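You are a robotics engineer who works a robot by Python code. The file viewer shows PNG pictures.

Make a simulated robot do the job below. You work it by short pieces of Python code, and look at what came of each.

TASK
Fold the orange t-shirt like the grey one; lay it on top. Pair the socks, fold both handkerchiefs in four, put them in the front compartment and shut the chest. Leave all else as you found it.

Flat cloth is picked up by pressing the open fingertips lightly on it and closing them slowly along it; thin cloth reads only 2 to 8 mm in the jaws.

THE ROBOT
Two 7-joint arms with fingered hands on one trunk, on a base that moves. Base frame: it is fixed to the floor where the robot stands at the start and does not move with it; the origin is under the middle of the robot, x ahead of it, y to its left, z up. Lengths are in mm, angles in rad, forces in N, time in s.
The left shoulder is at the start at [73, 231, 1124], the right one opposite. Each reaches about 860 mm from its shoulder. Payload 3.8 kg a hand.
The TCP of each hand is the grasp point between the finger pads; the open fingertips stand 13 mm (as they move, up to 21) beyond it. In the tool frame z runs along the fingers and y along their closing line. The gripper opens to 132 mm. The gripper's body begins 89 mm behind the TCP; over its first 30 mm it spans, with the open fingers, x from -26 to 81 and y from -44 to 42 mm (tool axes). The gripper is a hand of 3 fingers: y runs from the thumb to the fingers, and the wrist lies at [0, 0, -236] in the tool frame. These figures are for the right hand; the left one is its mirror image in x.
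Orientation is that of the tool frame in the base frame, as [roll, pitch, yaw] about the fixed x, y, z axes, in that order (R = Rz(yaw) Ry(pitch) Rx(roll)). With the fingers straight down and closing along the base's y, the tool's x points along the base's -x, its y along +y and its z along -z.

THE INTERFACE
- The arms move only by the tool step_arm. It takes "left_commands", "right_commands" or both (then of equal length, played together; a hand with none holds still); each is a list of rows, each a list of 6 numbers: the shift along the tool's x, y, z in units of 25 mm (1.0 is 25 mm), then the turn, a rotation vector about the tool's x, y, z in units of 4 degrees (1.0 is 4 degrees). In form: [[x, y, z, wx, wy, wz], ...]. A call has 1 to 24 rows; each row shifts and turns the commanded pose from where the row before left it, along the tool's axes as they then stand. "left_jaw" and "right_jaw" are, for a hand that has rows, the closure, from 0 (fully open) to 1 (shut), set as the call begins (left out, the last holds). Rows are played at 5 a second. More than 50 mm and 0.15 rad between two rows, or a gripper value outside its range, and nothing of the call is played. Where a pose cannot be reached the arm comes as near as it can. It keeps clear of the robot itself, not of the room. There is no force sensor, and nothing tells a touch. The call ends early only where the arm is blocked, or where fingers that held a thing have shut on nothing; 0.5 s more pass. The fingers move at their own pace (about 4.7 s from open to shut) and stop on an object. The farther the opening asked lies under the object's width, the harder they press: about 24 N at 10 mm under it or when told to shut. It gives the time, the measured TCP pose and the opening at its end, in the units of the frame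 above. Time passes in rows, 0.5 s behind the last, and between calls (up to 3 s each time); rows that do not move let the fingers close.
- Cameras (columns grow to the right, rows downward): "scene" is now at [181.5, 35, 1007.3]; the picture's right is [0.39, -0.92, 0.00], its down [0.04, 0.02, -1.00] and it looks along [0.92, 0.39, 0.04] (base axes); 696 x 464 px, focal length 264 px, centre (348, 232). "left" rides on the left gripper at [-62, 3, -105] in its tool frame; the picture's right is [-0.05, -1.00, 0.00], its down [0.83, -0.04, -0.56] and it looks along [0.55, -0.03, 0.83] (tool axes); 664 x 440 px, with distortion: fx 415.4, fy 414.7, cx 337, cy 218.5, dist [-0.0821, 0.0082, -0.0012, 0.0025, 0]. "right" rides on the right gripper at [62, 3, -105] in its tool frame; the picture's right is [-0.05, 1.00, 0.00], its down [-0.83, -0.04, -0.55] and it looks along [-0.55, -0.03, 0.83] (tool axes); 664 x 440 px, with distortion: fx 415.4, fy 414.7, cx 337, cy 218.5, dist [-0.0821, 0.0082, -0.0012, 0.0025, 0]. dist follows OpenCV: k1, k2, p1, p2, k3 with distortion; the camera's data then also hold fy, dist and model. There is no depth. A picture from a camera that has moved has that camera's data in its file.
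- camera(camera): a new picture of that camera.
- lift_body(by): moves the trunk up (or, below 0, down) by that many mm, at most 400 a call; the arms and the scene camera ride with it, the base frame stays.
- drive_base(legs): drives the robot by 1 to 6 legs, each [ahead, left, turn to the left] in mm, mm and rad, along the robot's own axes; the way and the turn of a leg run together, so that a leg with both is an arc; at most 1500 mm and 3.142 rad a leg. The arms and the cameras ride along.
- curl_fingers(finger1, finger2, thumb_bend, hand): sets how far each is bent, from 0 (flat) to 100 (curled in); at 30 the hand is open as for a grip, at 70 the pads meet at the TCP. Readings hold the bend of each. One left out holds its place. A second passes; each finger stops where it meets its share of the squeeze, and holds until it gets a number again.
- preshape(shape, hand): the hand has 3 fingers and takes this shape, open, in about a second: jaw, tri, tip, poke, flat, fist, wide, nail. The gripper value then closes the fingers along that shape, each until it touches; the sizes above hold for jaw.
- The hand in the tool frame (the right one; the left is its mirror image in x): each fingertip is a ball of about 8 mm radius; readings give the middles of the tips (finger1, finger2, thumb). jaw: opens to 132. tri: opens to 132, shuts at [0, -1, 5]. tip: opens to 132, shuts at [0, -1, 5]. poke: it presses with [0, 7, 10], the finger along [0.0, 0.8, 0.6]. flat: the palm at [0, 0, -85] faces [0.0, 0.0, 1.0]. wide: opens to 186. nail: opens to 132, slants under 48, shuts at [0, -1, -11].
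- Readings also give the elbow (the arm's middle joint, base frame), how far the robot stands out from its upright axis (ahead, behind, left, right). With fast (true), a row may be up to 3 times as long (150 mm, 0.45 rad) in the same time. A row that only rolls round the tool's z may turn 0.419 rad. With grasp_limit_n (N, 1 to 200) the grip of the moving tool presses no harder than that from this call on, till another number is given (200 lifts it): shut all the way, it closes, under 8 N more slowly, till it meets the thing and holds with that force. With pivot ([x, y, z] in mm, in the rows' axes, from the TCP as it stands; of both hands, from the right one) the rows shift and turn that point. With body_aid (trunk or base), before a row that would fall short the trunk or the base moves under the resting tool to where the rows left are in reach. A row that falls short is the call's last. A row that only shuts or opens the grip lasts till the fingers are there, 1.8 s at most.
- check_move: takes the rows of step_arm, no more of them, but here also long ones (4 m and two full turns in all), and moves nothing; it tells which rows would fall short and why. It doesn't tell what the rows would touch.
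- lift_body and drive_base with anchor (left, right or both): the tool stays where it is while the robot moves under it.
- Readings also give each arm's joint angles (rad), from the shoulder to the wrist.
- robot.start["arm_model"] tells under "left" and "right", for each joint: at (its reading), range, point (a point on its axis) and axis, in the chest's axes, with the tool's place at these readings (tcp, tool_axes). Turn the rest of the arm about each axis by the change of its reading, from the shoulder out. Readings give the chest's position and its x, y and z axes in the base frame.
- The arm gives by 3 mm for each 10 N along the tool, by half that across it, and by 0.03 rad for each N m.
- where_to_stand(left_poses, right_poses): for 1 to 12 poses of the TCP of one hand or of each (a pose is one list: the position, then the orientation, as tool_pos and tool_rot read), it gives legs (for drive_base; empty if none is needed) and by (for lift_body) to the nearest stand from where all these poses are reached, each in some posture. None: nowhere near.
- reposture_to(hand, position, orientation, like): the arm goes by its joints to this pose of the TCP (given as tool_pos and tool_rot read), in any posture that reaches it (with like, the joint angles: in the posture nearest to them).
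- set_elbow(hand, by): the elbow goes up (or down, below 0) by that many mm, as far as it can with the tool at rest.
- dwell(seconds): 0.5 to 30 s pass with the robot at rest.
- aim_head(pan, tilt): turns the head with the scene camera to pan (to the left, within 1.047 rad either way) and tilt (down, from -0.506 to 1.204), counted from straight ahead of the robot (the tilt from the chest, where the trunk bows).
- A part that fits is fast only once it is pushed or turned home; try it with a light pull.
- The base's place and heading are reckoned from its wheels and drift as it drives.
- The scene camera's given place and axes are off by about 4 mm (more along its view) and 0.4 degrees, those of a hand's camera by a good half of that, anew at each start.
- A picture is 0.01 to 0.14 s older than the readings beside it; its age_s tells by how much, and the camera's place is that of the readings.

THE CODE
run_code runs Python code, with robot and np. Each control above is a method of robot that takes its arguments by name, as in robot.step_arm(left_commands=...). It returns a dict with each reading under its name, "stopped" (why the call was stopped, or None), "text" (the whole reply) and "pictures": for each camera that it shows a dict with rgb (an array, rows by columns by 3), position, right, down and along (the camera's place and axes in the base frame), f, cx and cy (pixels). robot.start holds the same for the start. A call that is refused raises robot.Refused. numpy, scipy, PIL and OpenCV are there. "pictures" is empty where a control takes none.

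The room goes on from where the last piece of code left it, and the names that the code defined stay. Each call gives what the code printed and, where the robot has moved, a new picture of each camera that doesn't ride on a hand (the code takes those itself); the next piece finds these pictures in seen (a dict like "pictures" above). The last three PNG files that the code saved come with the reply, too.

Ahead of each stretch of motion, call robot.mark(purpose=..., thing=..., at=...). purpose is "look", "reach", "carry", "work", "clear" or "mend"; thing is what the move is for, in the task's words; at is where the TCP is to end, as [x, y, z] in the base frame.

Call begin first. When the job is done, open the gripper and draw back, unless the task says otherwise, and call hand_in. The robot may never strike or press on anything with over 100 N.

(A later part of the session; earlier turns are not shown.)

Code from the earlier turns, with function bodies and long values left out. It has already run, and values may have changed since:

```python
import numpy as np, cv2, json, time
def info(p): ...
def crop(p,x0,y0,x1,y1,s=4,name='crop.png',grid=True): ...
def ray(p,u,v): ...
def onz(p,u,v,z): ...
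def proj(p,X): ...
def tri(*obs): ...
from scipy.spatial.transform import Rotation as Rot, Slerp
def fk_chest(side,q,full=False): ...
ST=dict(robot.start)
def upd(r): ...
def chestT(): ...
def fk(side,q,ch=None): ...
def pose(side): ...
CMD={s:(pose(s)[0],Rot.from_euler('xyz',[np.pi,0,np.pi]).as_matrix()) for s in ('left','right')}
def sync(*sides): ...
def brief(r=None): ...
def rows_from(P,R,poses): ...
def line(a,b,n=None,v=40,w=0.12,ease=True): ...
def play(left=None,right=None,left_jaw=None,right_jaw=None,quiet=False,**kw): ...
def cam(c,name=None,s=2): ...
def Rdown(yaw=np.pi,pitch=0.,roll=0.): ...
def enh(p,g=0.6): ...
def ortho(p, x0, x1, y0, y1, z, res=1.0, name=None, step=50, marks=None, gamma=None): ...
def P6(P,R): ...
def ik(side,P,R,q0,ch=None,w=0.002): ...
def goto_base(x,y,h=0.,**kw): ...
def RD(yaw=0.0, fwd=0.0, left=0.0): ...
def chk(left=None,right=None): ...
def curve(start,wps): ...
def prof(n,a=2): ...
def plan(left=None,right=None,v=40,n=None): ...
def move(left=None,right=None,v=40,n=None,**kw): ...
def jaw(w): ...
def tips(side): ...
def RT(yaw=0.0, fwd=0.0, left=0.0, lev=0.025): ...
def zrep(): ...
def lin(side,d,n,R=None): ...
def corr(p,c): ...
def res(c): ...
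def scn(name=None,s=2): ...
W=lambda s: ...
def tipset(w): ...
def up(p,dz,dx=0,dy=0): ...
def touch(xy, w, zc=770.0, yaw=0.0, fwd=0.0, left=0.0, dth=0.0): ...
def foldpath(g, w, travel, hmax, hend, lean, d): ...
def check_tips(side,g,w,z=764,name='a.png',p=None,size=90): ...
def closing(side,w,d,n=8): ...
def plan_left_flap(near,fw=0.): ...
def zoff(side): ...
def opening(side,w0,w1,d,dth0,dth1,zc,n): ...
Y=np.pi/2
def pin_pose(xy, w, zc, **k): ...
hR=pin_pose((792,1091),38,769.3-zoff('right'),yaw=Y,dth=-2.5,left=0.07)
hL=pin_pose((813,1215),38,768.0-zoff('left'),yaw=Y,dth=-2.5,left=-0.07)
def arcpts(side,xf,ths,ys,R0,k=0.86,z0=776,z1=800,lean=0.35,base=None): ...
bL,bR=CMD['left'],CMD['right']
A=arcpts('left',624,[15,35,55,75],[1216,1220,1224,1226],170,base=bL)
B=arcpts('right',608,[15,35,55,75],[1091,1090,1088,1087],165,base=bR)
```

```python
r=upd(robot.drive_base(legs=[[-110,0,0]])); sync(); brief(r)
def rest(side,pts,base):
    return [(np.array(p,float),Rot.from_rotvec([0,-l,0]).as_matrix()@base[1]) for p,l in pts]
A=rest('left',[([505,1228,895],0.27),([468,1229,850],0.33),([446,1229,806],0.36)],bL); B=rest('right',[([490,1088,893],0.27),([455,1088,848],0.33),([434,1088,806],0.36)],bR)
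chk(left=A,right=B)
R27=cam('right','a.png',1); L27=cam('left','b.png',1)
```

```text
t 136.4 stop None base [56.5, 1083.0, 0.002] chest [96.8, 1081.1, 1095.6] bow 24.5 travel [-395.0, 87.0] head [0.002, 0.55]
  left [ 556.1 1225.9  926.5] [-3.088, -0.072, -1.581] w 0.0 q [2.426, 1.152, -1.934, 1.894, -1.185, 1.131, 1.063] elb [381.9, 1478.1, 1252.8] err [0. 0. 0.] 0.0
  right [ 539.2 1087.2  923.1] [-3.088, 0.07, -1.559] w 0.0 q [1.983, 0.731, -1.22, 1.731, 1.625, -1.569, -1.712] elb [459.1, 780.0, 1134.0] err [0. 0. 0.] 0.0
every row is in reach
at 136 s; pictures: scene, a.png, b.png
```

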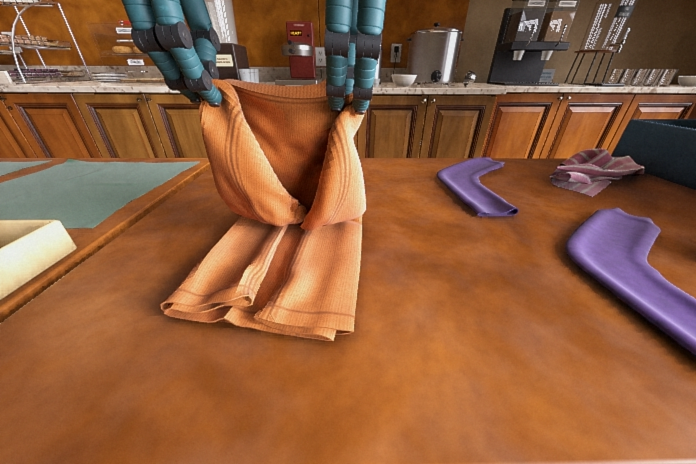

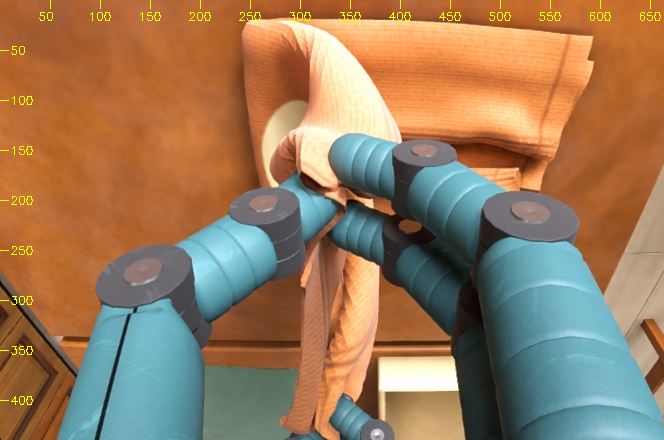

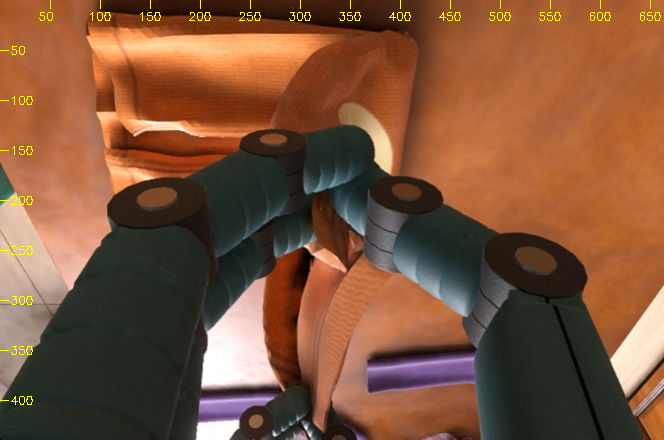

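```python
S27=scn(); print('hem',onz(S27,161,309,765),onz(S27,335,340,762),onz(S27,354,333,765))
A=rest('left',[([503,1228,895],0.3),([464,1230,850],0.42),([443,1231,806],0.5)],bL); B=rest('right',[([487,1087,893],0.3),([450,1087,848],0.42),([430,1087,806],0.5)],bR)
chk(left=A,right=B)
move(left=A,right=B,v=16)
R28=cam('right','a.png',1); L28=cam('left','b.png',1)
```

```text
hem [ 421.8  1244.86  765.  ] [ 395.87 1091.65  762.  ] [ 400.36 1076.67  765.  ]
left hand would fall short: row 3 (row 3: joint 3, 4 at its end (1 is at the shoulder); short by 24.0 mm and 0.052 rad; another posture of the arm reaches the last pose; with body_aid the robot looks for a place from which the rows are in reach)
t 139.3 stop None base [56.2, 1083.0, 0.002] chest [96.5, 1080.8, 1095.5] bow 24.5 travel [-395.0, 87.0] head [0.002, 0.55]
  left [ 453.8 1230.7  831.9] [-2.775, -0.064, -1.601] w 0.0 q [2.697, 0.874, -2.562, 2.513, -2.349, 0.661, 2.37] elb [383.0, 1396.0, 1311.9] err [10.8 -0.3 25.9] 0.041
  right [ 434.5 1087.2  820.7] [-2.758, 0.063, -1.539] w 0.0 q [1.861, 0.637, -1.464, 2.293, 1.028, -1.58, -1.072] elb [461.9, 798.0, 1079.2] err [ 4.5  0.2 14.7] 0.024
at 139 s; pictures: scene, a.png, b.png
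```

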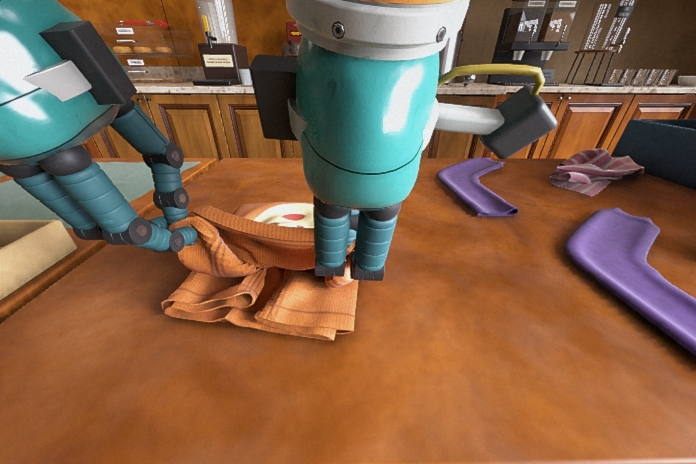

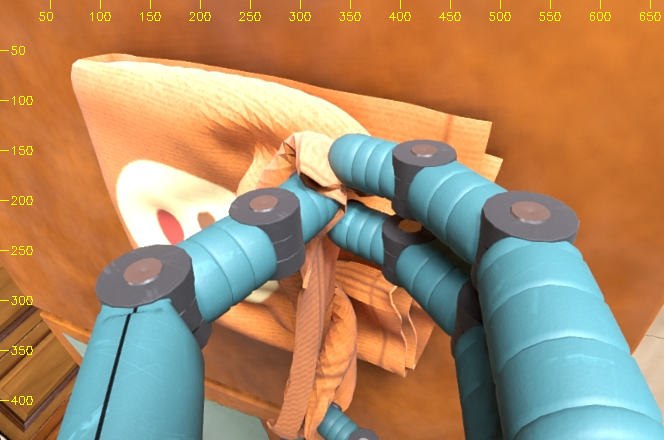

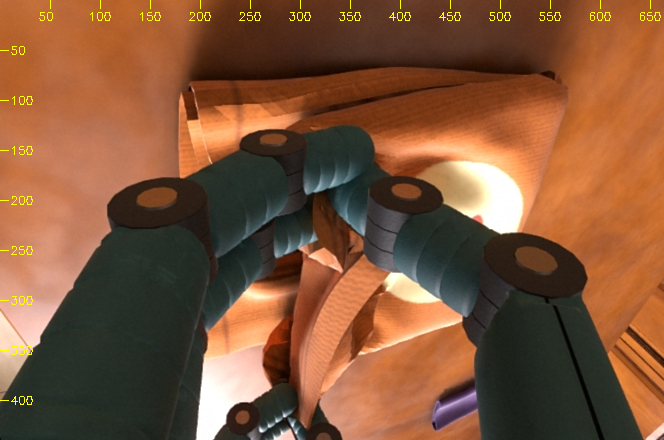

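```python
print(ST['text'][-420:])
def chk(left=None,right=None,show=True):
    a={}
    if left is not None: a['left_commands']=rows_from(*CMD['left'],[(np.array(p,float),R) for p,R in left])
    if right is not None: a['right_commands']=rows_from(*CMD['right'],[(np.array(p,float),R) for p,R in right])
    t=robot.check_move(**a)['text']; ok='every row is in reach' in t
    if show or not ok: print('\n'.join(l for l in t.split('\n') if 'fingertips at the last' not in l))
    return ok
sync()
A=rest('left',[([446,1231,806],0.3)],bL); B=rest('right',[([430,1087,804],0.36)],bR)
chk(left=A,right=B)
ortho(L28,350,680,1020,1300,785,0.4,'a.png',step=20); ortho(R28,350,680,1020,1300,785,0.4,'b.png',step=20);
```

```text
079.2]
left joints allow a turn about the tool's z of: [5.236, -0.698]
right joints allow a turn about the tool's z of: [4.363, -2.793]
trunk travel left (down, up): [-395.0, 87.0]
robot x, y, heading: [56.2, 1083.0, 0.002]
stands out: [470.0, 280.0, 380.0, 360.0]
chest position: [96.5, 1080.8, 1095.5]
chest axes: [[0.9102, 0.0001, -0.4143], [0.0, 1.0, 0.0001], [0.4143, -0.0001, 0.9102]]
head pan, tilt: [0.002, 0.55]
every row is in reach
at 139 s; pictures: scene, a.png, b.png
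```

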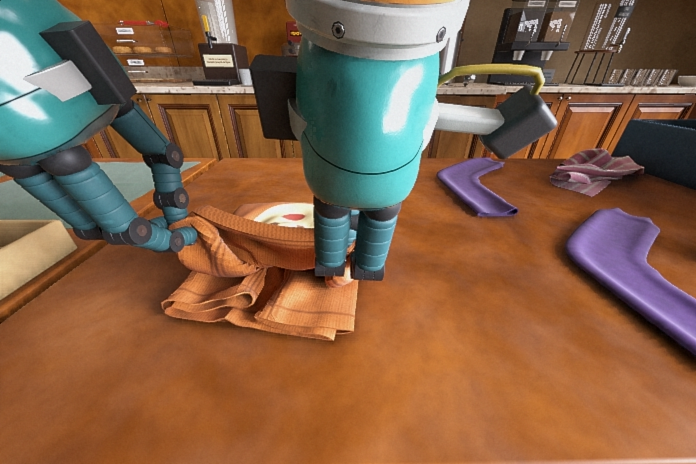

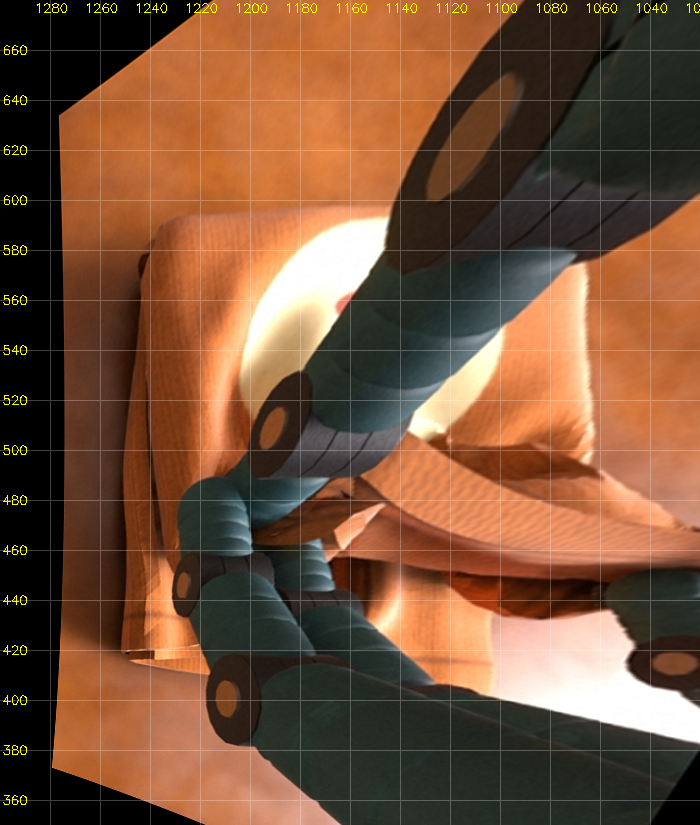

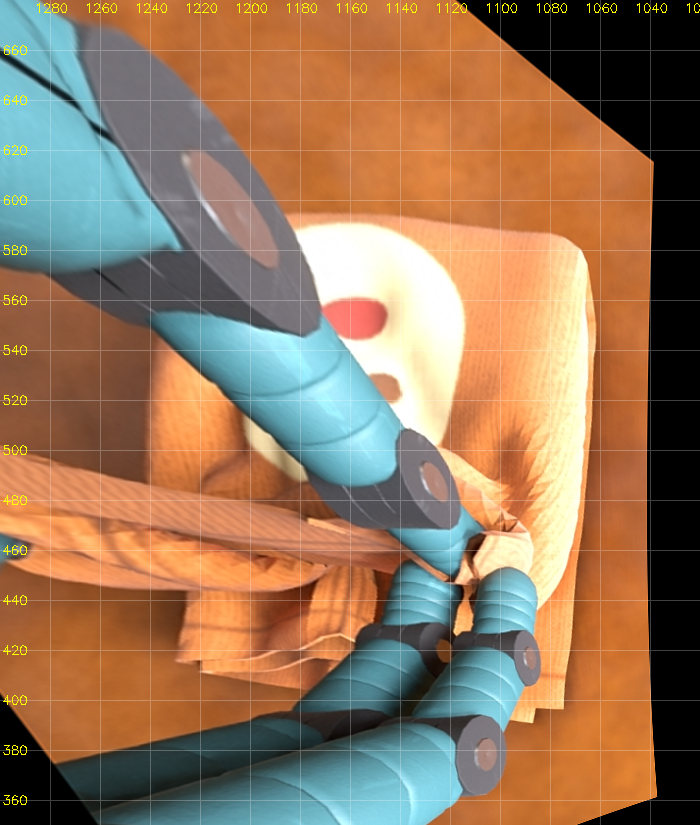

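```python
A=rest('left',[([454,1232,803],0.28)],bL); B=rest('right',[([438,1086,801],0.3)],bR)
A2=rest('left',[([438,1232,803],0.24),([418,1233,806],0.1),([410,1240,860],0.0)],bL); B2=rest('right',[([422,1086,801],0.26),([402,1085,804],0.1),([395,1080,860],0.0)],bR)
if chk(left=A+A2,right=B+B2):
    move(left=A,right=B,v=10,quiet=True); zrep()
    robot.mark(purpose="clear", thing="orange t-shirt", at=[395,1080,860])
    play(**plan(left=A2[:1],right=B2[:1],n=7),left_jaw=jaw(32),right_jaw=jaw(32),quiet=True); zrep()
    R28=cam('right','a.png',1); L28=cam('left','b.png',1)
```

```text
every row is in reach
    left cmd z 803.0 meas [ 453.6 1231.3  803.2] err [-0.4 -0.7  0.2] tips z [800.77 797.1  800.19] w 0.0 bend [74.0, 70.0, 70.0]
    right cmd z 801.0 meas [ 438.7 1086.2  801.1] err [0.7 0.2 0.1] tips z [793.49 797.16 799.26] w 0.0 bend [71.0, 72.0, 70.0]
    left cmd z 803.0 meas [ 437.3 1232.   802.7] err [-0.7  0.  -0.3] tips z [793.28 795.18 802.37] w 32.6 bend [60.0, 60.0, 60.0]
    right cmd z 801.0 meas [ 422.6 1085.9  800.6] err [ 0.6 -0.1 -0.4] tips z [790.17 792.05 801.03] w 33.9 bend [60.0, 60.0, 60.0]
at 143 s; pictures: scene, a.png, b.png
```

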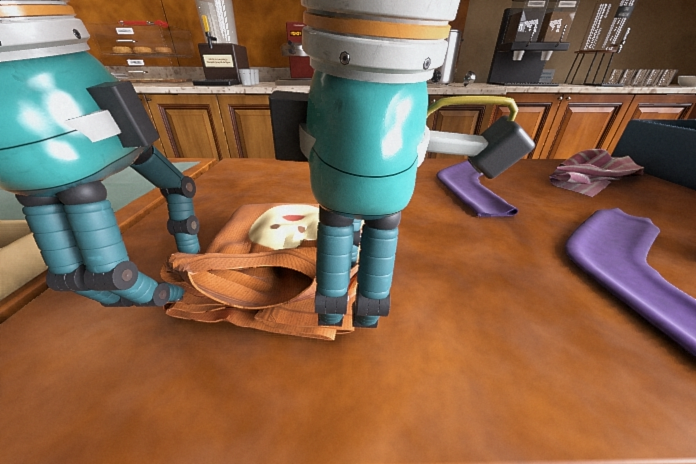

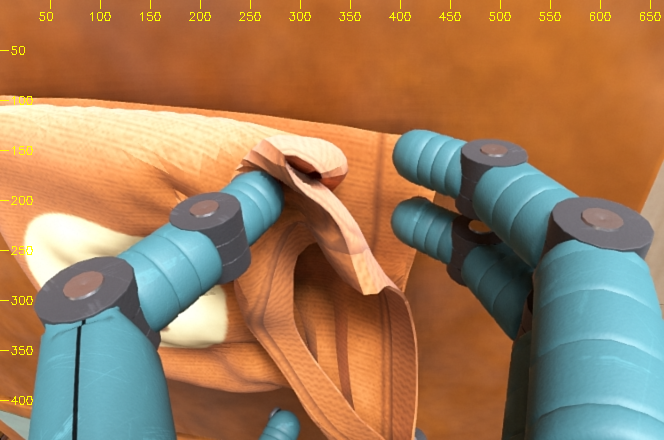

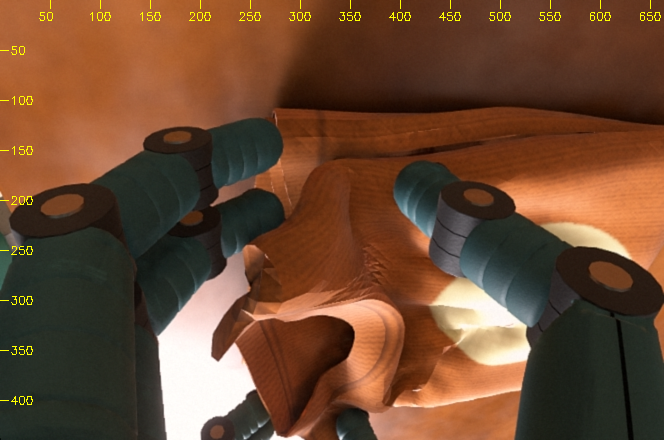

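```python
A2=rest('left',[([420,1232,800],0.16),([412,1240,850],0.05)],bL)+[(np.array([600,1290,930.]),RT(0.6))]
B2=rest('right',[([392,1084,794],0.16),([385,1078,850],0.05)],bR)+[(np.array([470,1110,960.]),RT(0.6))]
if chk(left=A2,right=B2):
    move(left=A2[:1],right=B2[:1],v=8,quiet=True)
    move(left=A2[1:],right=B2[1:],v=36)
R29=cam('right','a.png',2); L29=cam('left','b.png',2); S29=scn(); crop(S29,130,170,420,380,4,'c.png')
```

```text
every row is in reach
t 151.3 stop None base [56.2, 1083.0, 0.002] chest [96.2, 1080.8, 1096.2] bow 24.4 travel [-395.0, 87.0] head [0.002, 0.55]
  left [ 600.7 1288.9  929.3] [3.114, -0.001, -2.541] w 32.6 q [2.395, 1.129, -1.984, 1.635, -1.114, 1.281, -0.157] elb [389.2, 1474.1, 1246.0] err [ 0.7 -1.1 -0.7] 0.003
  right [ 471.  1109.8  959.3] [3.115, -0.007, -2.545] w 33.9 q [2.098, 0.672, -1.22, 1.806, 1.789, -1.632, -0.555] elb [457.9, 809.1, 1166.1] err [ 1.  -0.2 -0.7] 0.008
at 151 s; pictures: scene, a.png, b.png, c.png
```

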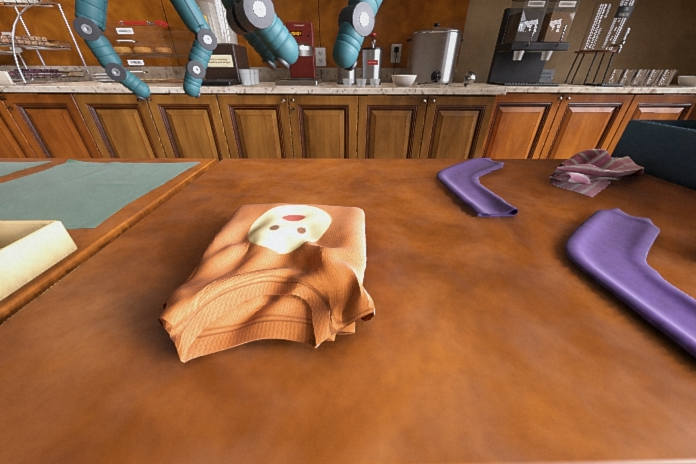

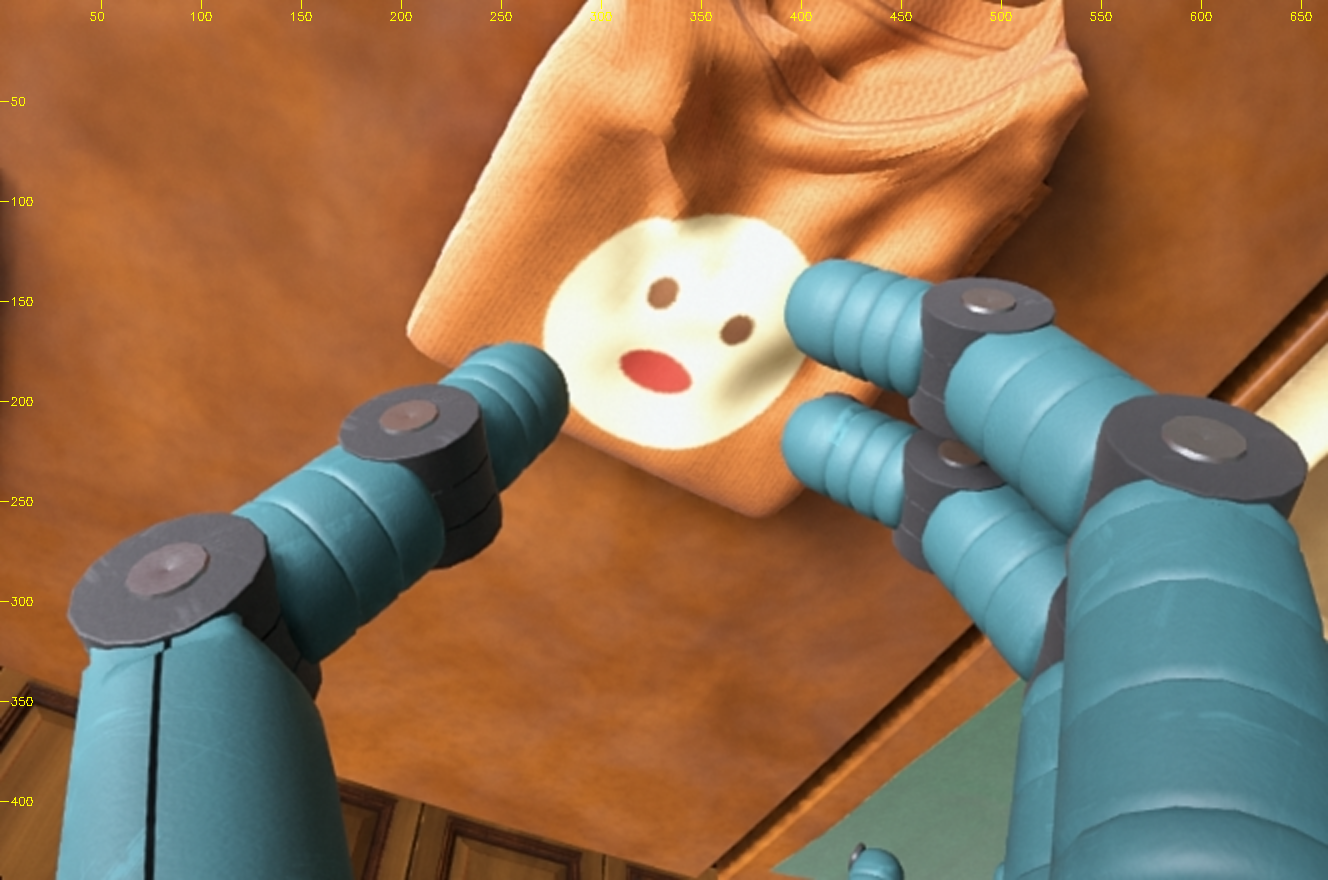

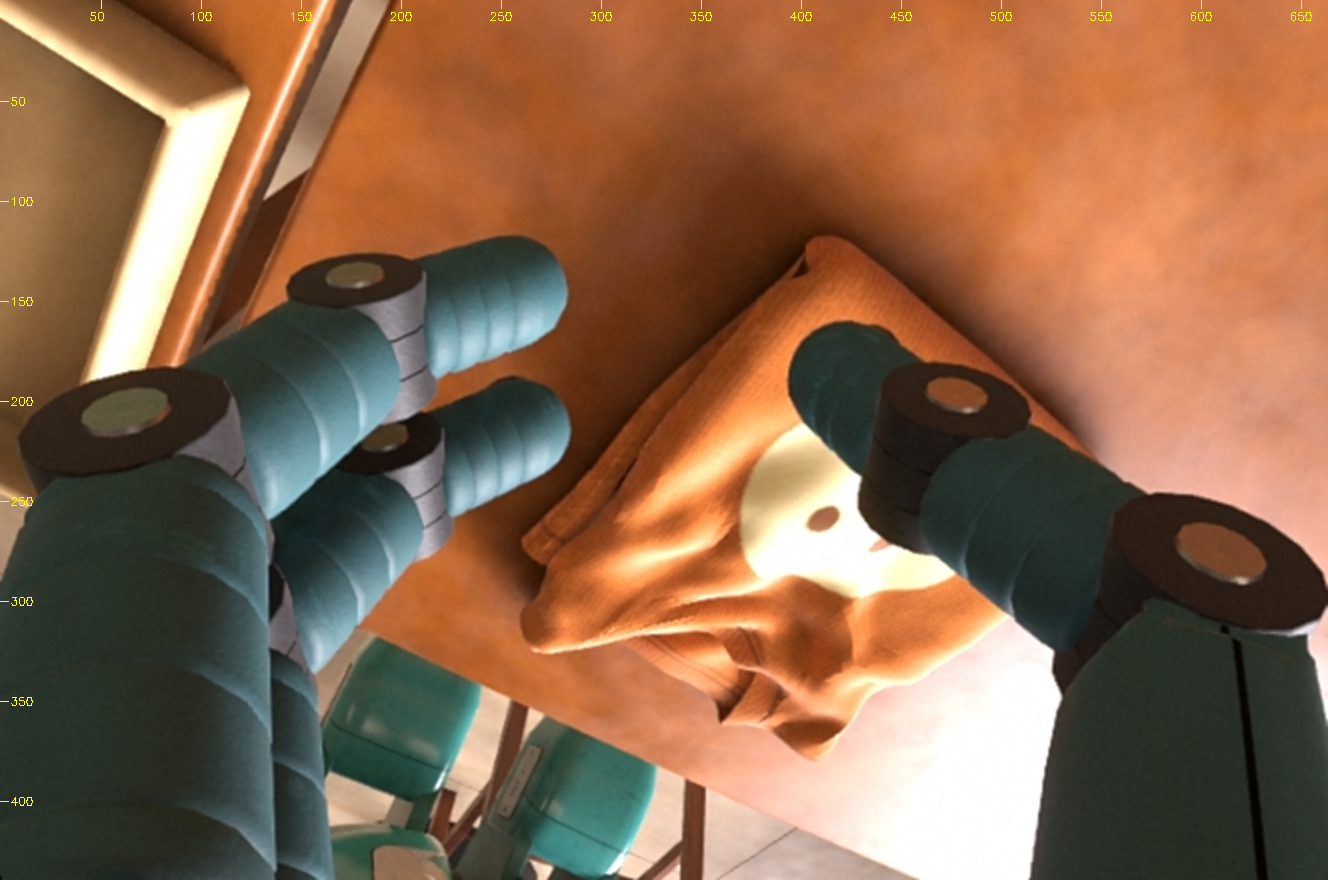

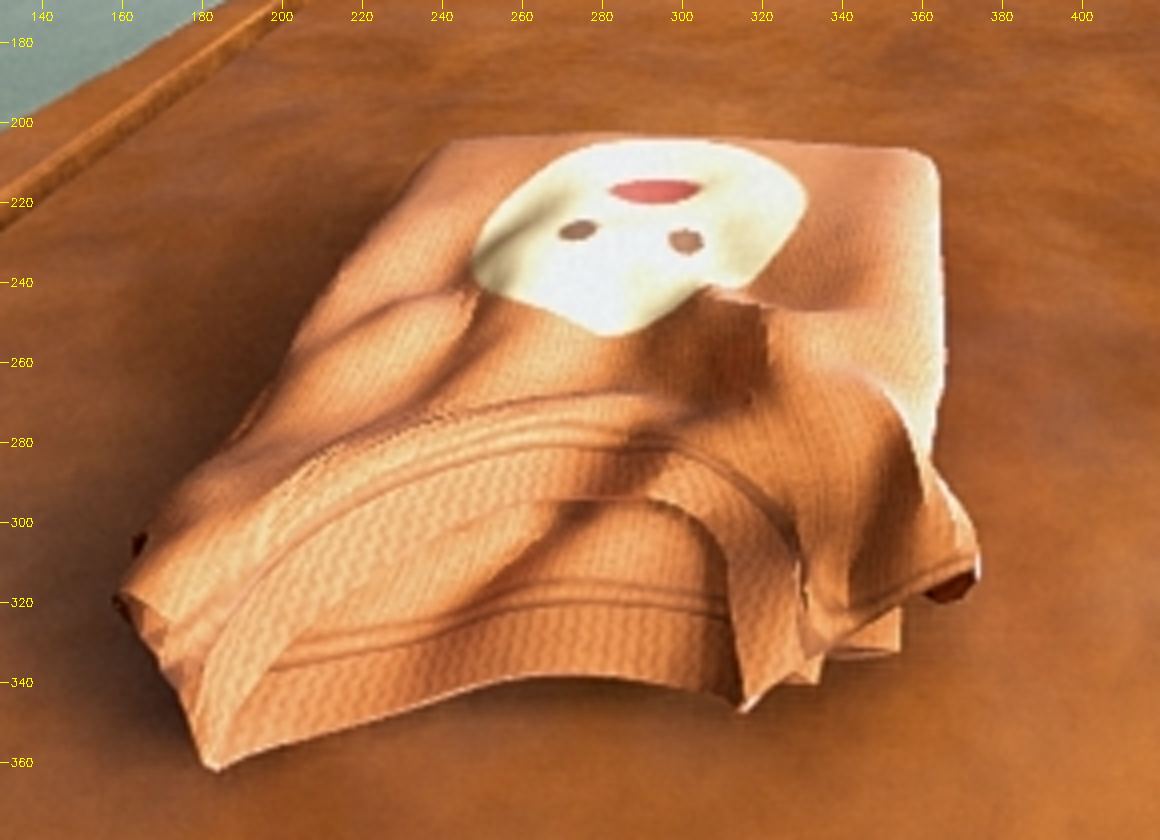

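```python
print('eyeL',tri((R29,368,164.5),(S29,274,227),(L29,411,258.5)),'eyeR',tri((R29,331.5,146),(S29,301,230)),'mouth',tri((R29,327.5,185),(S29,293,217)))
print('collar tip R',tri((L29,360,362),(S29,315,348)),'corner R',tri((L29,409,380),(S29,373,314)),'far R',tri((R29,204,166),(S29,363,210)),'far L',tri((R29,380,258),(S29,242,205),(L29,414,118)))
print('neck',tri((R29,420,40),(S29,290,294)))
ortho(S29,330,650,1020,1300,775,0.4,'a.png',step=20); ortho(R29,330,650,1020,1300,778,0.4,'b.png',step=20); ortho(L29,330,650,1020,1300,775,0.4,'c.png',step=20);
```

```text
eyeL (array([ 521.54, 1167.8 ,  790.89]), [3.8, 0.1, 3.8]) eyeR (array([ 520.53, 1138.66,  788.35]), [1.7, 1.7]) mouth (array([ 548.66, 1152.5 ,  789.83]), [1.1, 1.1])
collar tip R (array([ 383.88, 1103.08,  771.49]), [2.7, 2.7]) corner R (array([ 405.94, 1059.51,  784.25]), [3.2, 3.2]) far R (array([ 585.06, 1065.3 ,  782.2 ]), [1.8, 1.8]) far L (array([ 599.99, 1234.96,  777.36]), [4.9, 2.6, 3.5])
neck (array([ 430.28, 1142.79,  779.56]), [10.4, 10.4])
at 151 s; pictures: a.png, b.png, c.png
```

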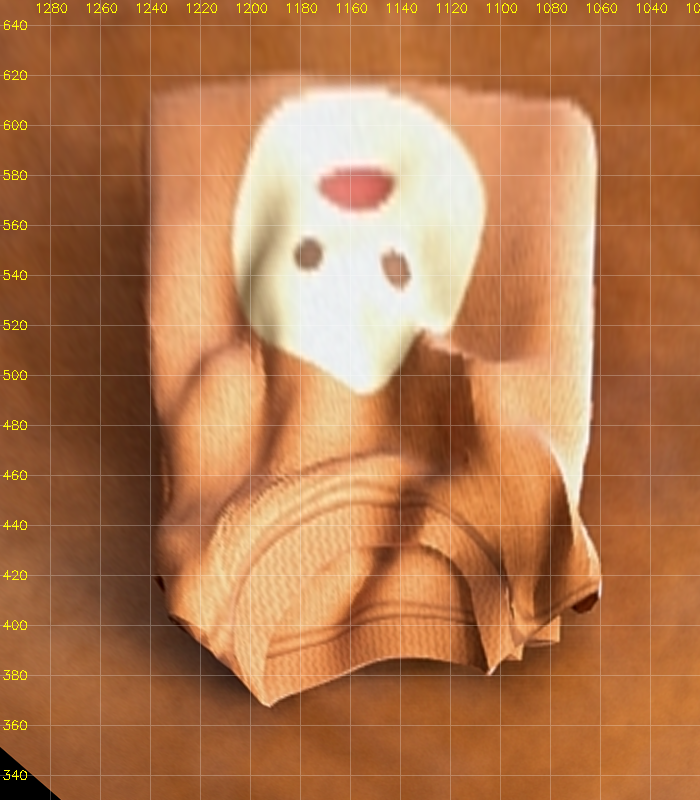

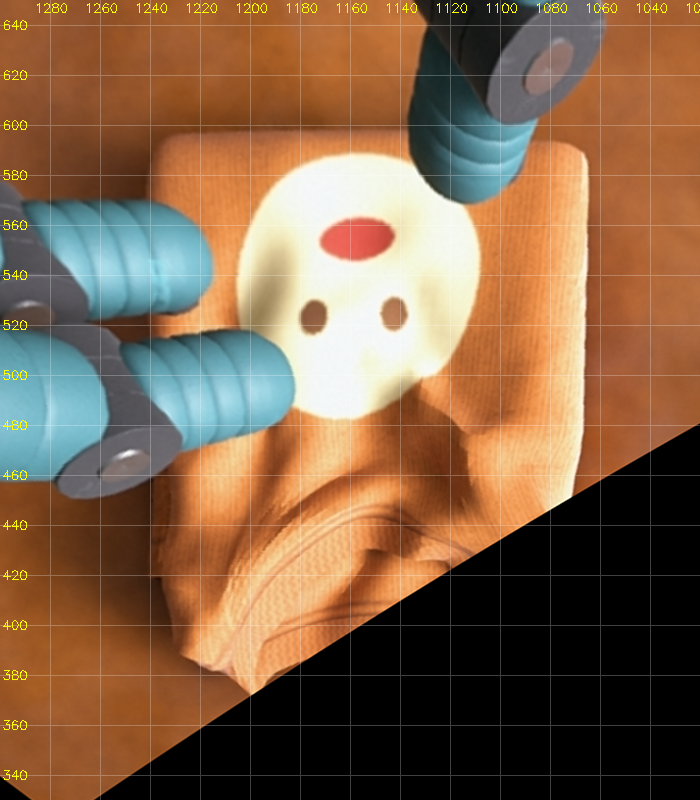

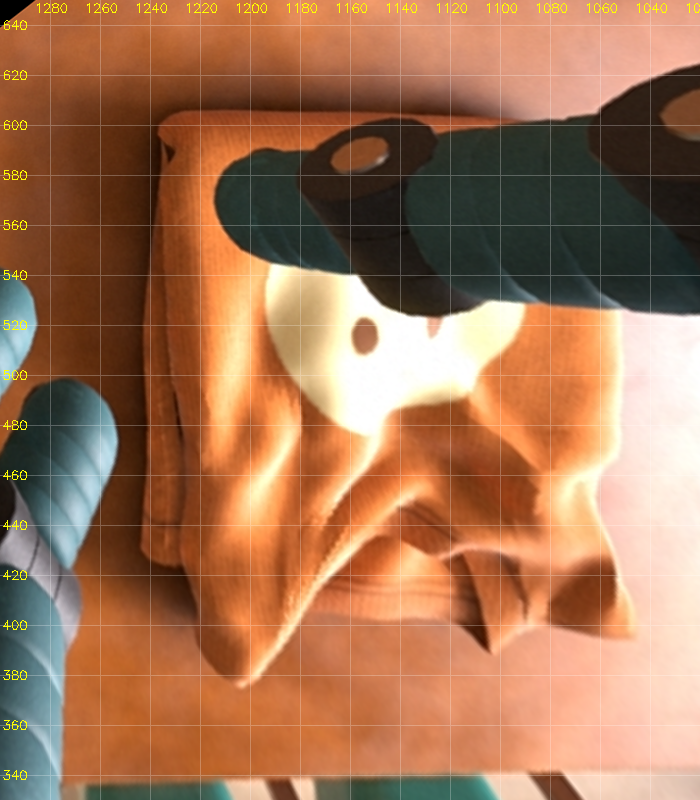

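```python
gS=pin_pose((587,1153),42,770.5,yaw=Y,dth=-5)
robot.mark(purpose="reach", thing="orange t-shirt", at=gS[0].tolist())
LW=[up(gS,110,0,40),up(gS,55)]; RW=[([420,960,1100],RT(0.2)),([385,900,1215],RT(0))]
if chk(left=LW,right=RW): move(left=LW,right=RW,left_jaw=jaw(42),v=40)
L30=check_tips('left',gS,42,772,'a.png')
```

```text
every row is in reach
t 154.3 stop None base [56.2, 1083.0, 0.002] chest [96.4, 1081.2, 1095.5] bow 24.5 travel [-395.0, 87.0] head [0.002, 0.55]
  left [ 587.4 1152.7  828.8] [3.025, -0.002, -1.574] w 42.2 q [2.307, 0.698, -2.086, 1.457, -0.937, 1.077, 0.913] elb [448.1, 1353.0, 1210.1] err [-0.1 -0.3 -1.3] 0.004
  right [ 385.7  900.3 1215.3] [3.114, -0.002, 3.138] w 33.9 q [2.615, 1.337, -1.162, 1.859, 2.414, -2.009, -0.199] elb [314.0, 647.0, 1298.0] err [0.7 0.3 0.3] 0.005
at 154 s; pictures: scene, a.png
```

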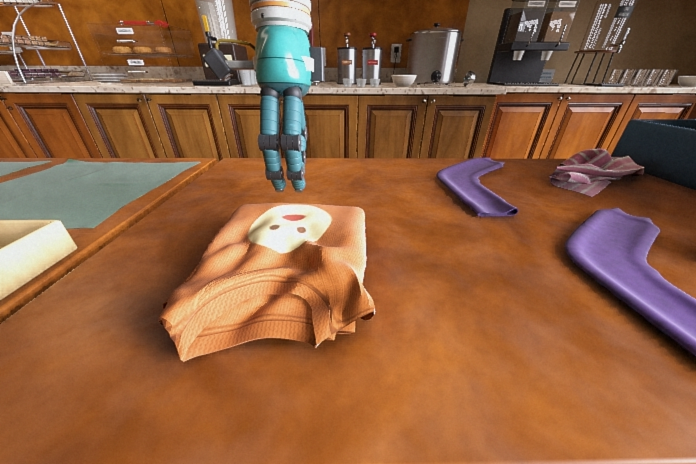

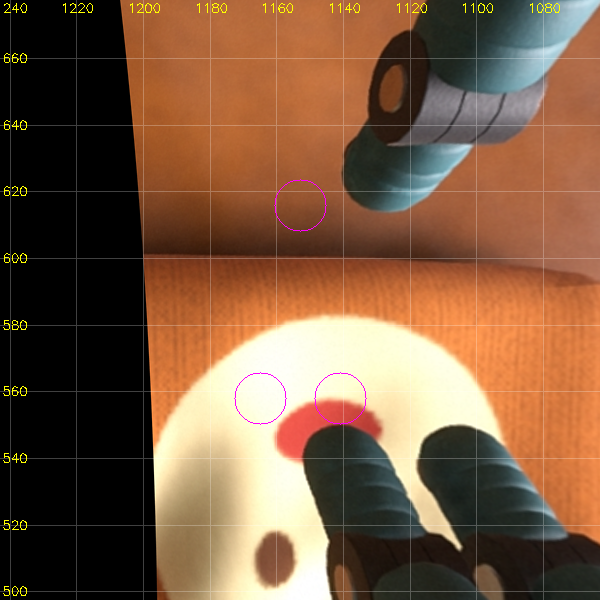

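```python
gS=pin_pose((585,1152),42,769.0-zoff('left'),yaw=Y,dth=-4.5)
move(left=[gS],v=14,quiet=True); zrep()
play(left=closing('left',42,(-1,0),10),left_jaw=1,quiet=True); zrep()
L31=cam('left','a.png',1)
robot.mark(purpose="carry", thing="orange t-shirt", at=[610,305,805])
move(left=[up(CMD['left'],45,-8)],v=12,quiet=True); zrep()
L32=cam('left','b.png',1)
```

```text
left cmd z 774.9 meas [ 585.7 1151.5  774.7] err [ 0.2 -0.5 -0.2] tips z [772.76 773.34 767.28] w 42.2 bend [58.0, 58.0, 57.0]
    right cmd z 1215.0 meas [ 385.5  900.5 1215.2] err [0.5 0.5 0.2] tips z [1210.16 1210.57 1210.61] w 33.9 bend [60.0, 60.0, 60.0]
    left cmd z 774.9 meas [ 564.  1151.2  776.7] err [-0.5 -0.8  1.8] tips z [772.76 771.04 771.16] w 0.0 bend [70.0, 70.0, 70.0]
    right cmd z 1215.0 meas [ 385.2  900.5 1215.1] err [0.2 0.5 0.1] tips z [1210.06 1210.47 1210.51] w 33.9 bend [60.0, 60.0, 60.0]
    left cmd z 819.9 meas [ 556.1 1151.3  820. ] err [-0.4 -0.7  0.1] tips z [815.44 815.85 815.57] w 0.0 bend [71.0, 71.0, 70.0]
    right cmd z 1215.0 meas [ 385.9  900.6 1215.1] err [0.9 0.6 0.1] tips z [1210.08 1210.44 1210.51] w 33.9 bend [60.0, 60.0, 60.0]
at 160 s; pictures: scene, a.png, b.png
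```

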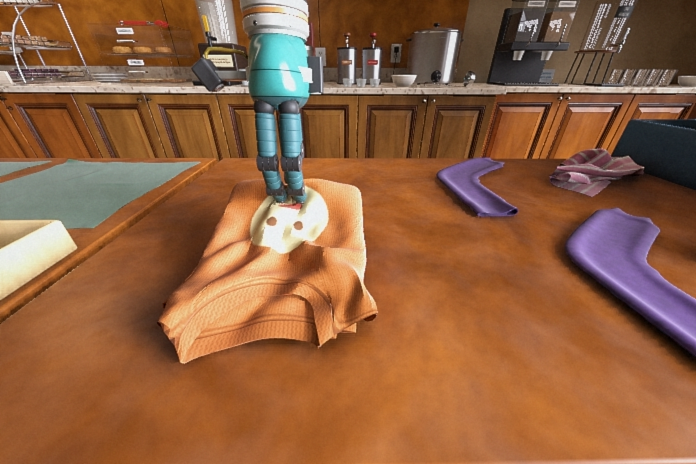

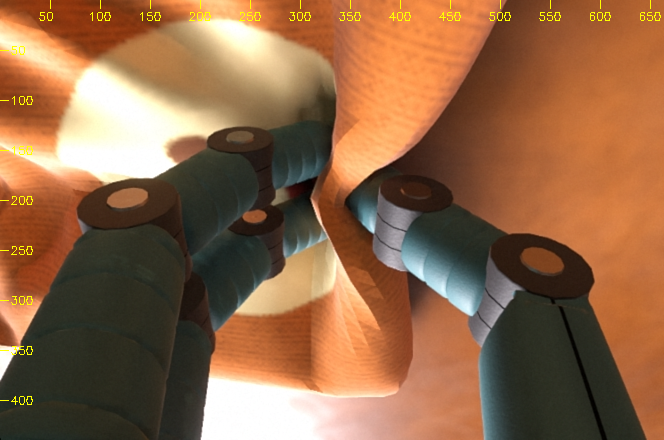

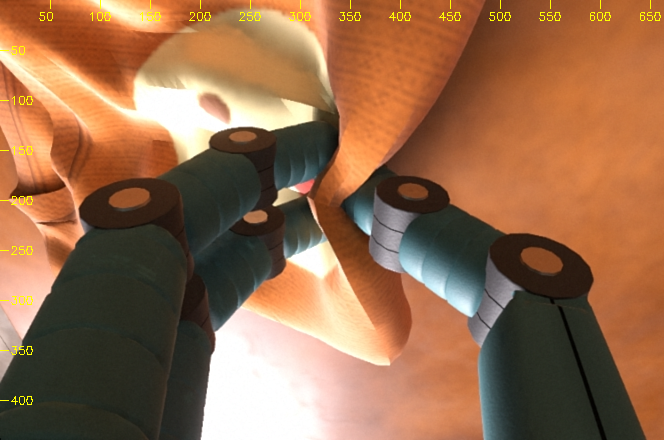

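```python
R0_=CMD['left'][1]
LW=[([530,1152,890],R0_),([480,1150,965],R0_),([470,1140,1085],R0_)]
if chk(left=LW): move(left=LW,v=20)
L33=cam('left','a.png',1); R33=cam('right','b.png',1)
```

```text
every row is in reach
t 165.2 stop None base [56.2, 1083.0, 0.002] chest [96.1, 1081.1, 1095.2] bow 24.5 travel [-395.0, 87.0] head [0.002, 0.55]
  left [ 470.2 1139.2 1084.9] [3.03, -0.004, -1.574] w 0.0 q [2.686, 0.967, -1.738, 1.735, -0.778, 1.534, 1.194] elb [368.2, 1410.0, 1322.9] err [ 0.2 -0.8 -0.1] 0.007
  right [ 386.1  900.9 1215.1] [3.114, -0.002, 3.138] w 33.9 q [2.615, 1.335, -1.162, 1.857, 2.414, -2.009, -0.199] elb [314.9, 647.2, 1297.9] err [1.1 0.9 0.1] 0.005
at 165 s; pictures: scene, a.png, b.png
```

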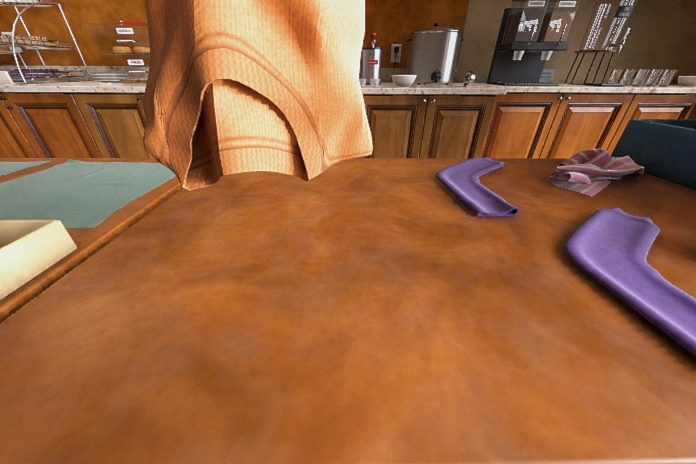

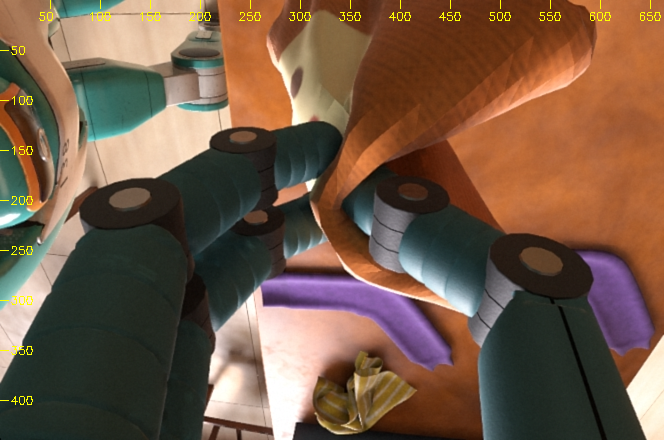

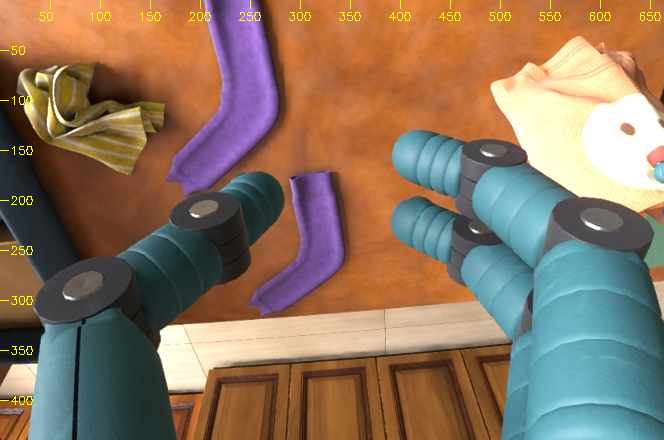

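```python
goto_base(52,385,0.)
S34=scn('a.png'); R34=cam('right','b.png',2); L34=cam('left','c.png',1)
```

```text
t 173.3 stop None base [63.9, 396.6, 0.007] chest [96.0, 392.8, 1095.4] bow 24.5 travel [-395.0, 87.0] head [0.002, 0.55]
  left [ 469.   453.5 1084.4] [3.03, -0.002, -1.568] w 0.0 q [2.686, 0.967, -1.74, 1.735, -0.778, 1.534, 1.194] elb [365.0, 723.0, 1322.8] err [0. 0. 0.] 0.0
  right [ 386.6  214.7 1215.1] [3.114, -0.002, -3.138] w 33.9 q [2.615, 1.335, -1.162, 1.857, 2.414, -2.009, -0.199] elb [316.9, -40.2, 1297.9] err [0. 0. 0.] 0.0
at 175 s; pictures: scene, a.png, b.png, c.png
```

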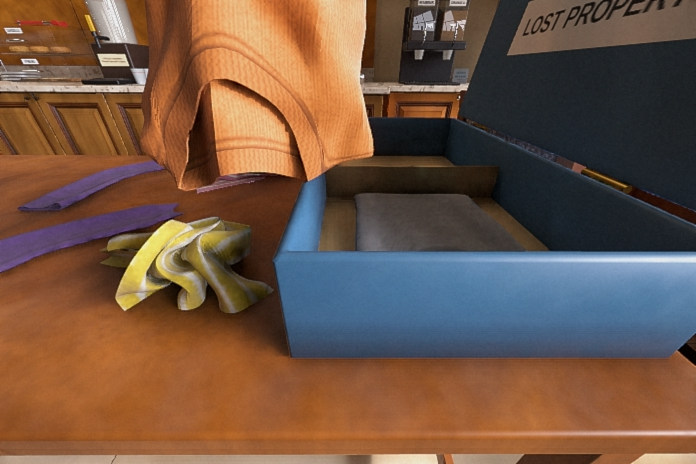

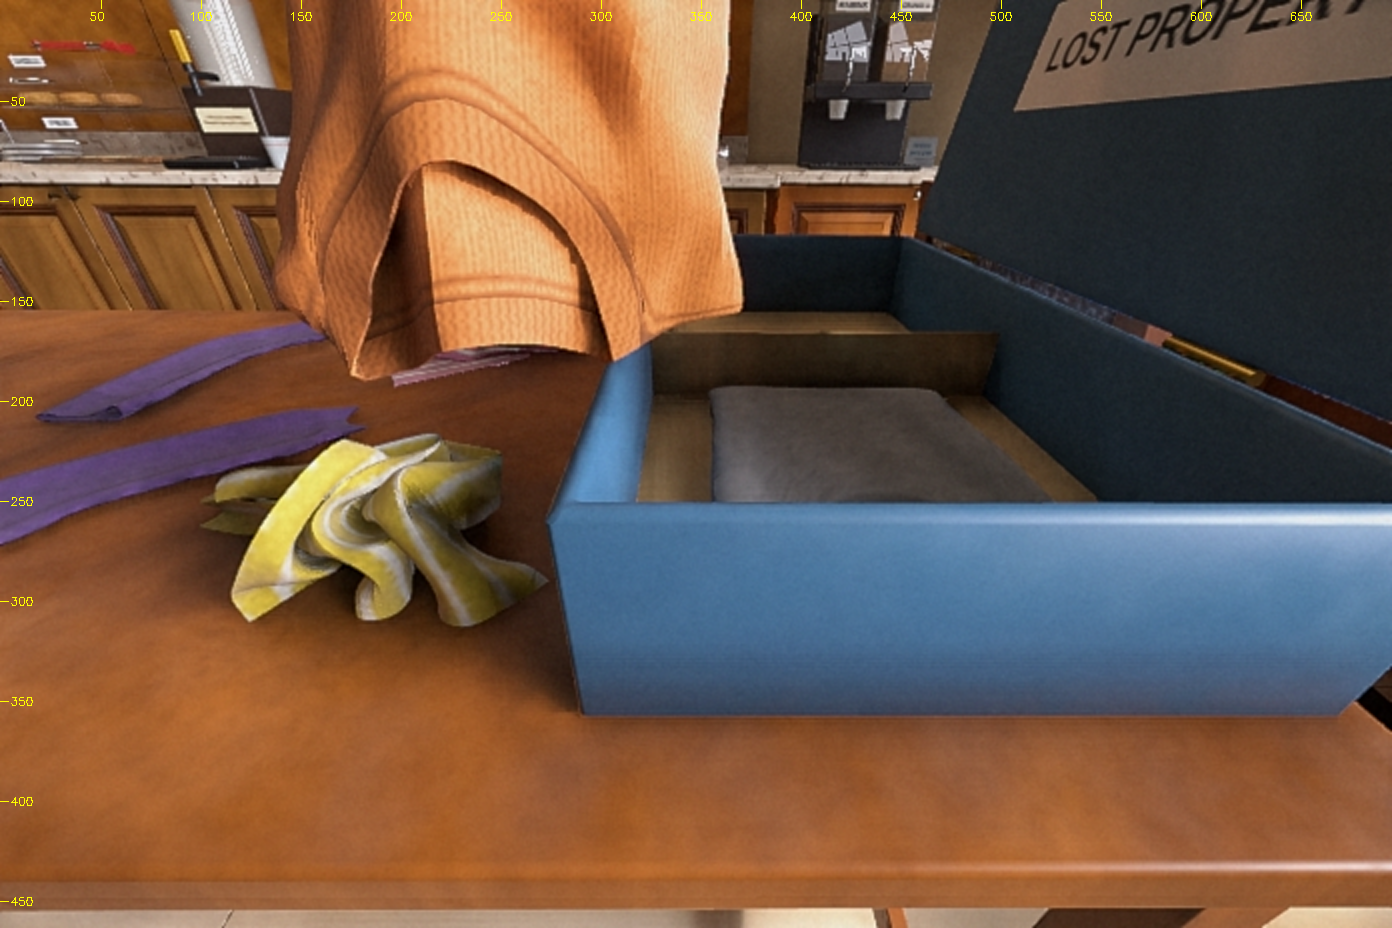

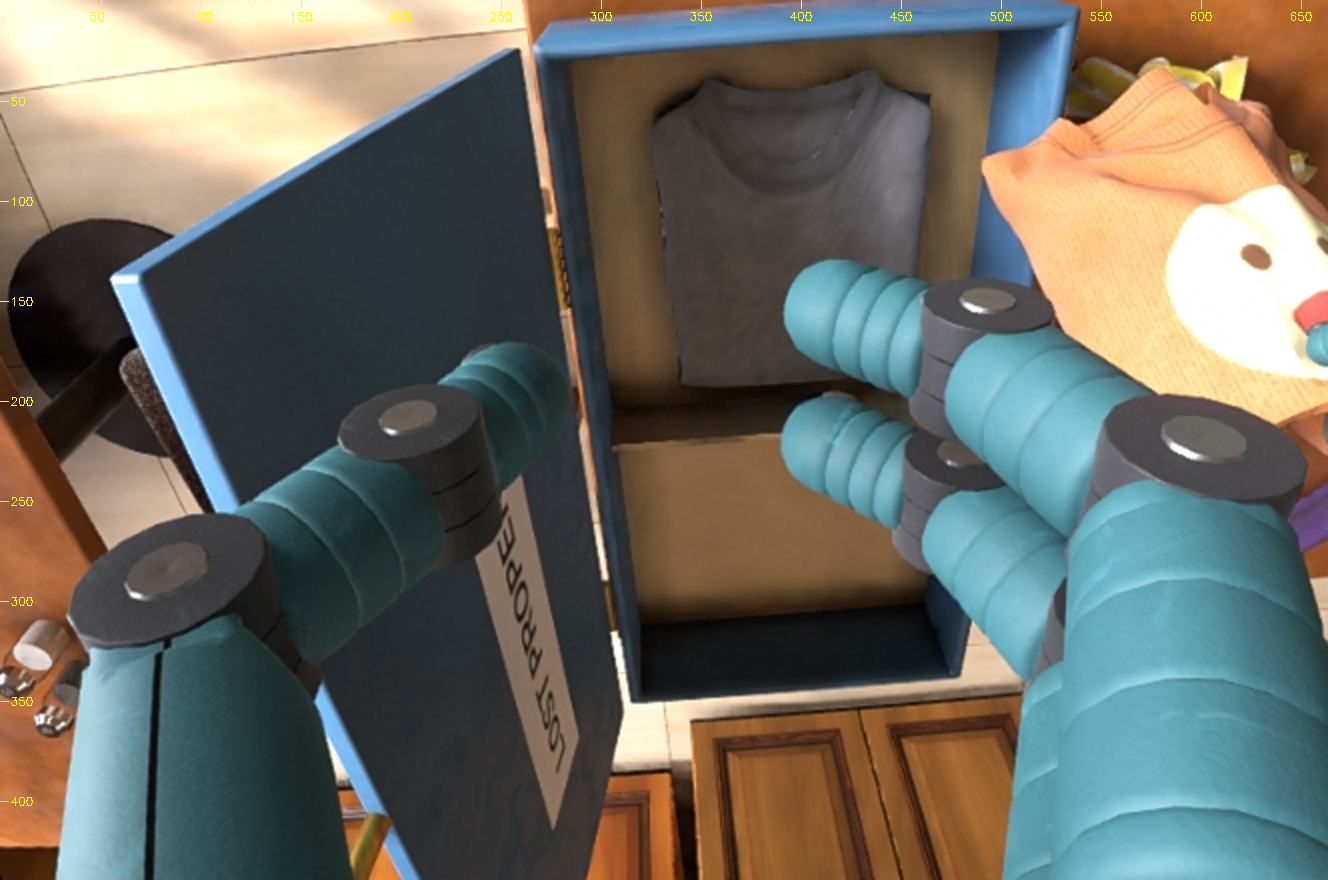

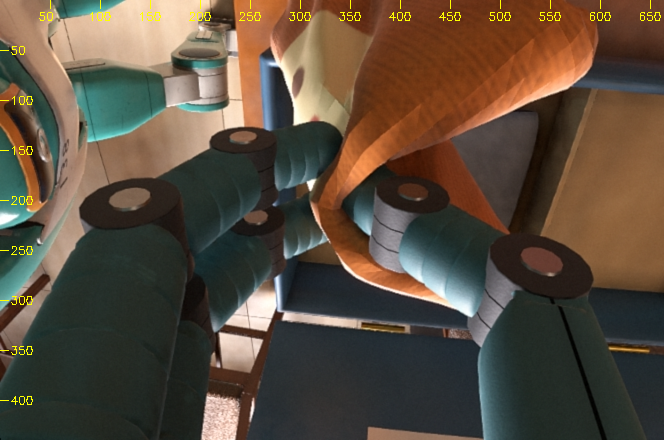

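```python
print('near-left top',tri((S34,274,258),(R34,539,3)),'far-right top',tri((S34,456,118),(R34,316,350)),'div right top',tri((S34,498,165.5),(R34,306,223)))
print('grey far-right',tri((S34,468,195),(R34,340,191)))
print('grey',[onz(R34,*q,783).round() for q in [(354,39),(435,34),(464,47),(326,60),(340,191)]],onz(S34,355,194,783))
print('walls',[onz(R34,*q,852).round() for q in [(274,29),(528,13),(319,346),(478,335)]])
print('collar tips',tri((S34,179,189),(R34,583,34)),tri((S34,306,180),(R34,530,58)),'corner R',tri((S34,371,154),(R34,490,80)))
print('lid top corner',tri((R34,62,138),(R34,62,138.01)) if 0 else '',[ (lambda o,d:o+d*(x-o[0])/d[0])(*ray(R34,62,138)) for x in (390,395)])
```

```text
near-left top (array([378.45, 435.95, 854.41]), [0.3, 0.3]) far-right top (array([905.28, 163.27, 853.78]), [0.1, 0.1]) div right top (array([663.74, 168.79, 820.  ]), [2.2, 2.2])
grey far-right (array([632.02, 219.38, 785.11]), [0.3, 0.3])
grey [array([420., 246., 783.]), array([419., 345., 783.]), array([436., 383., 783.]), array([443., 210., 783.]), array([633., 219., 783.])] [634.78 389.21 783.  ]
walls [array([393., 158., 852.]), array([388., 427., 852.]), array([897., 169., 852.]), array([893., 443., 852.])]
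collar tips (array([402.58, 483.92, 882.64]), [8.5, 8.5]) (array([428.67, 423.88, 881.24]), [0.4, 0.4]) corner R (array([447.  , 379.93, 893.72]), [0.9, 0.9])
lid top corner  [array([ 390.  ,   87.55, 1141.42]), array([ 395.  ,   77.83, 1127.75])]
at 175 s; pictures: none, as the robot has not moved
```

```python
for z in (900,930,960): print(z,[onz(L34,*q,z).round() for q in [(508,232),(440,145),(470,180)]])
crop(enh(L34,0.7),240,0,620,330,3,'a.png'); crop(enh(R34,0.8),460,0,664,240,4,'b.png')
```

```text
900 [array([597., 326., 900.]), array([527., 395., 900.]), array([555., 369., 900.])]
930 [array([584., 345., 930.]), array([522., 408., 930.]), array([547., 384., 930.])]
960 [array([572., 365., 960.]), array([517., 420., 960.]), array([539., 400., 960.])]
at 175 s; pictures: a.png, b.png
```

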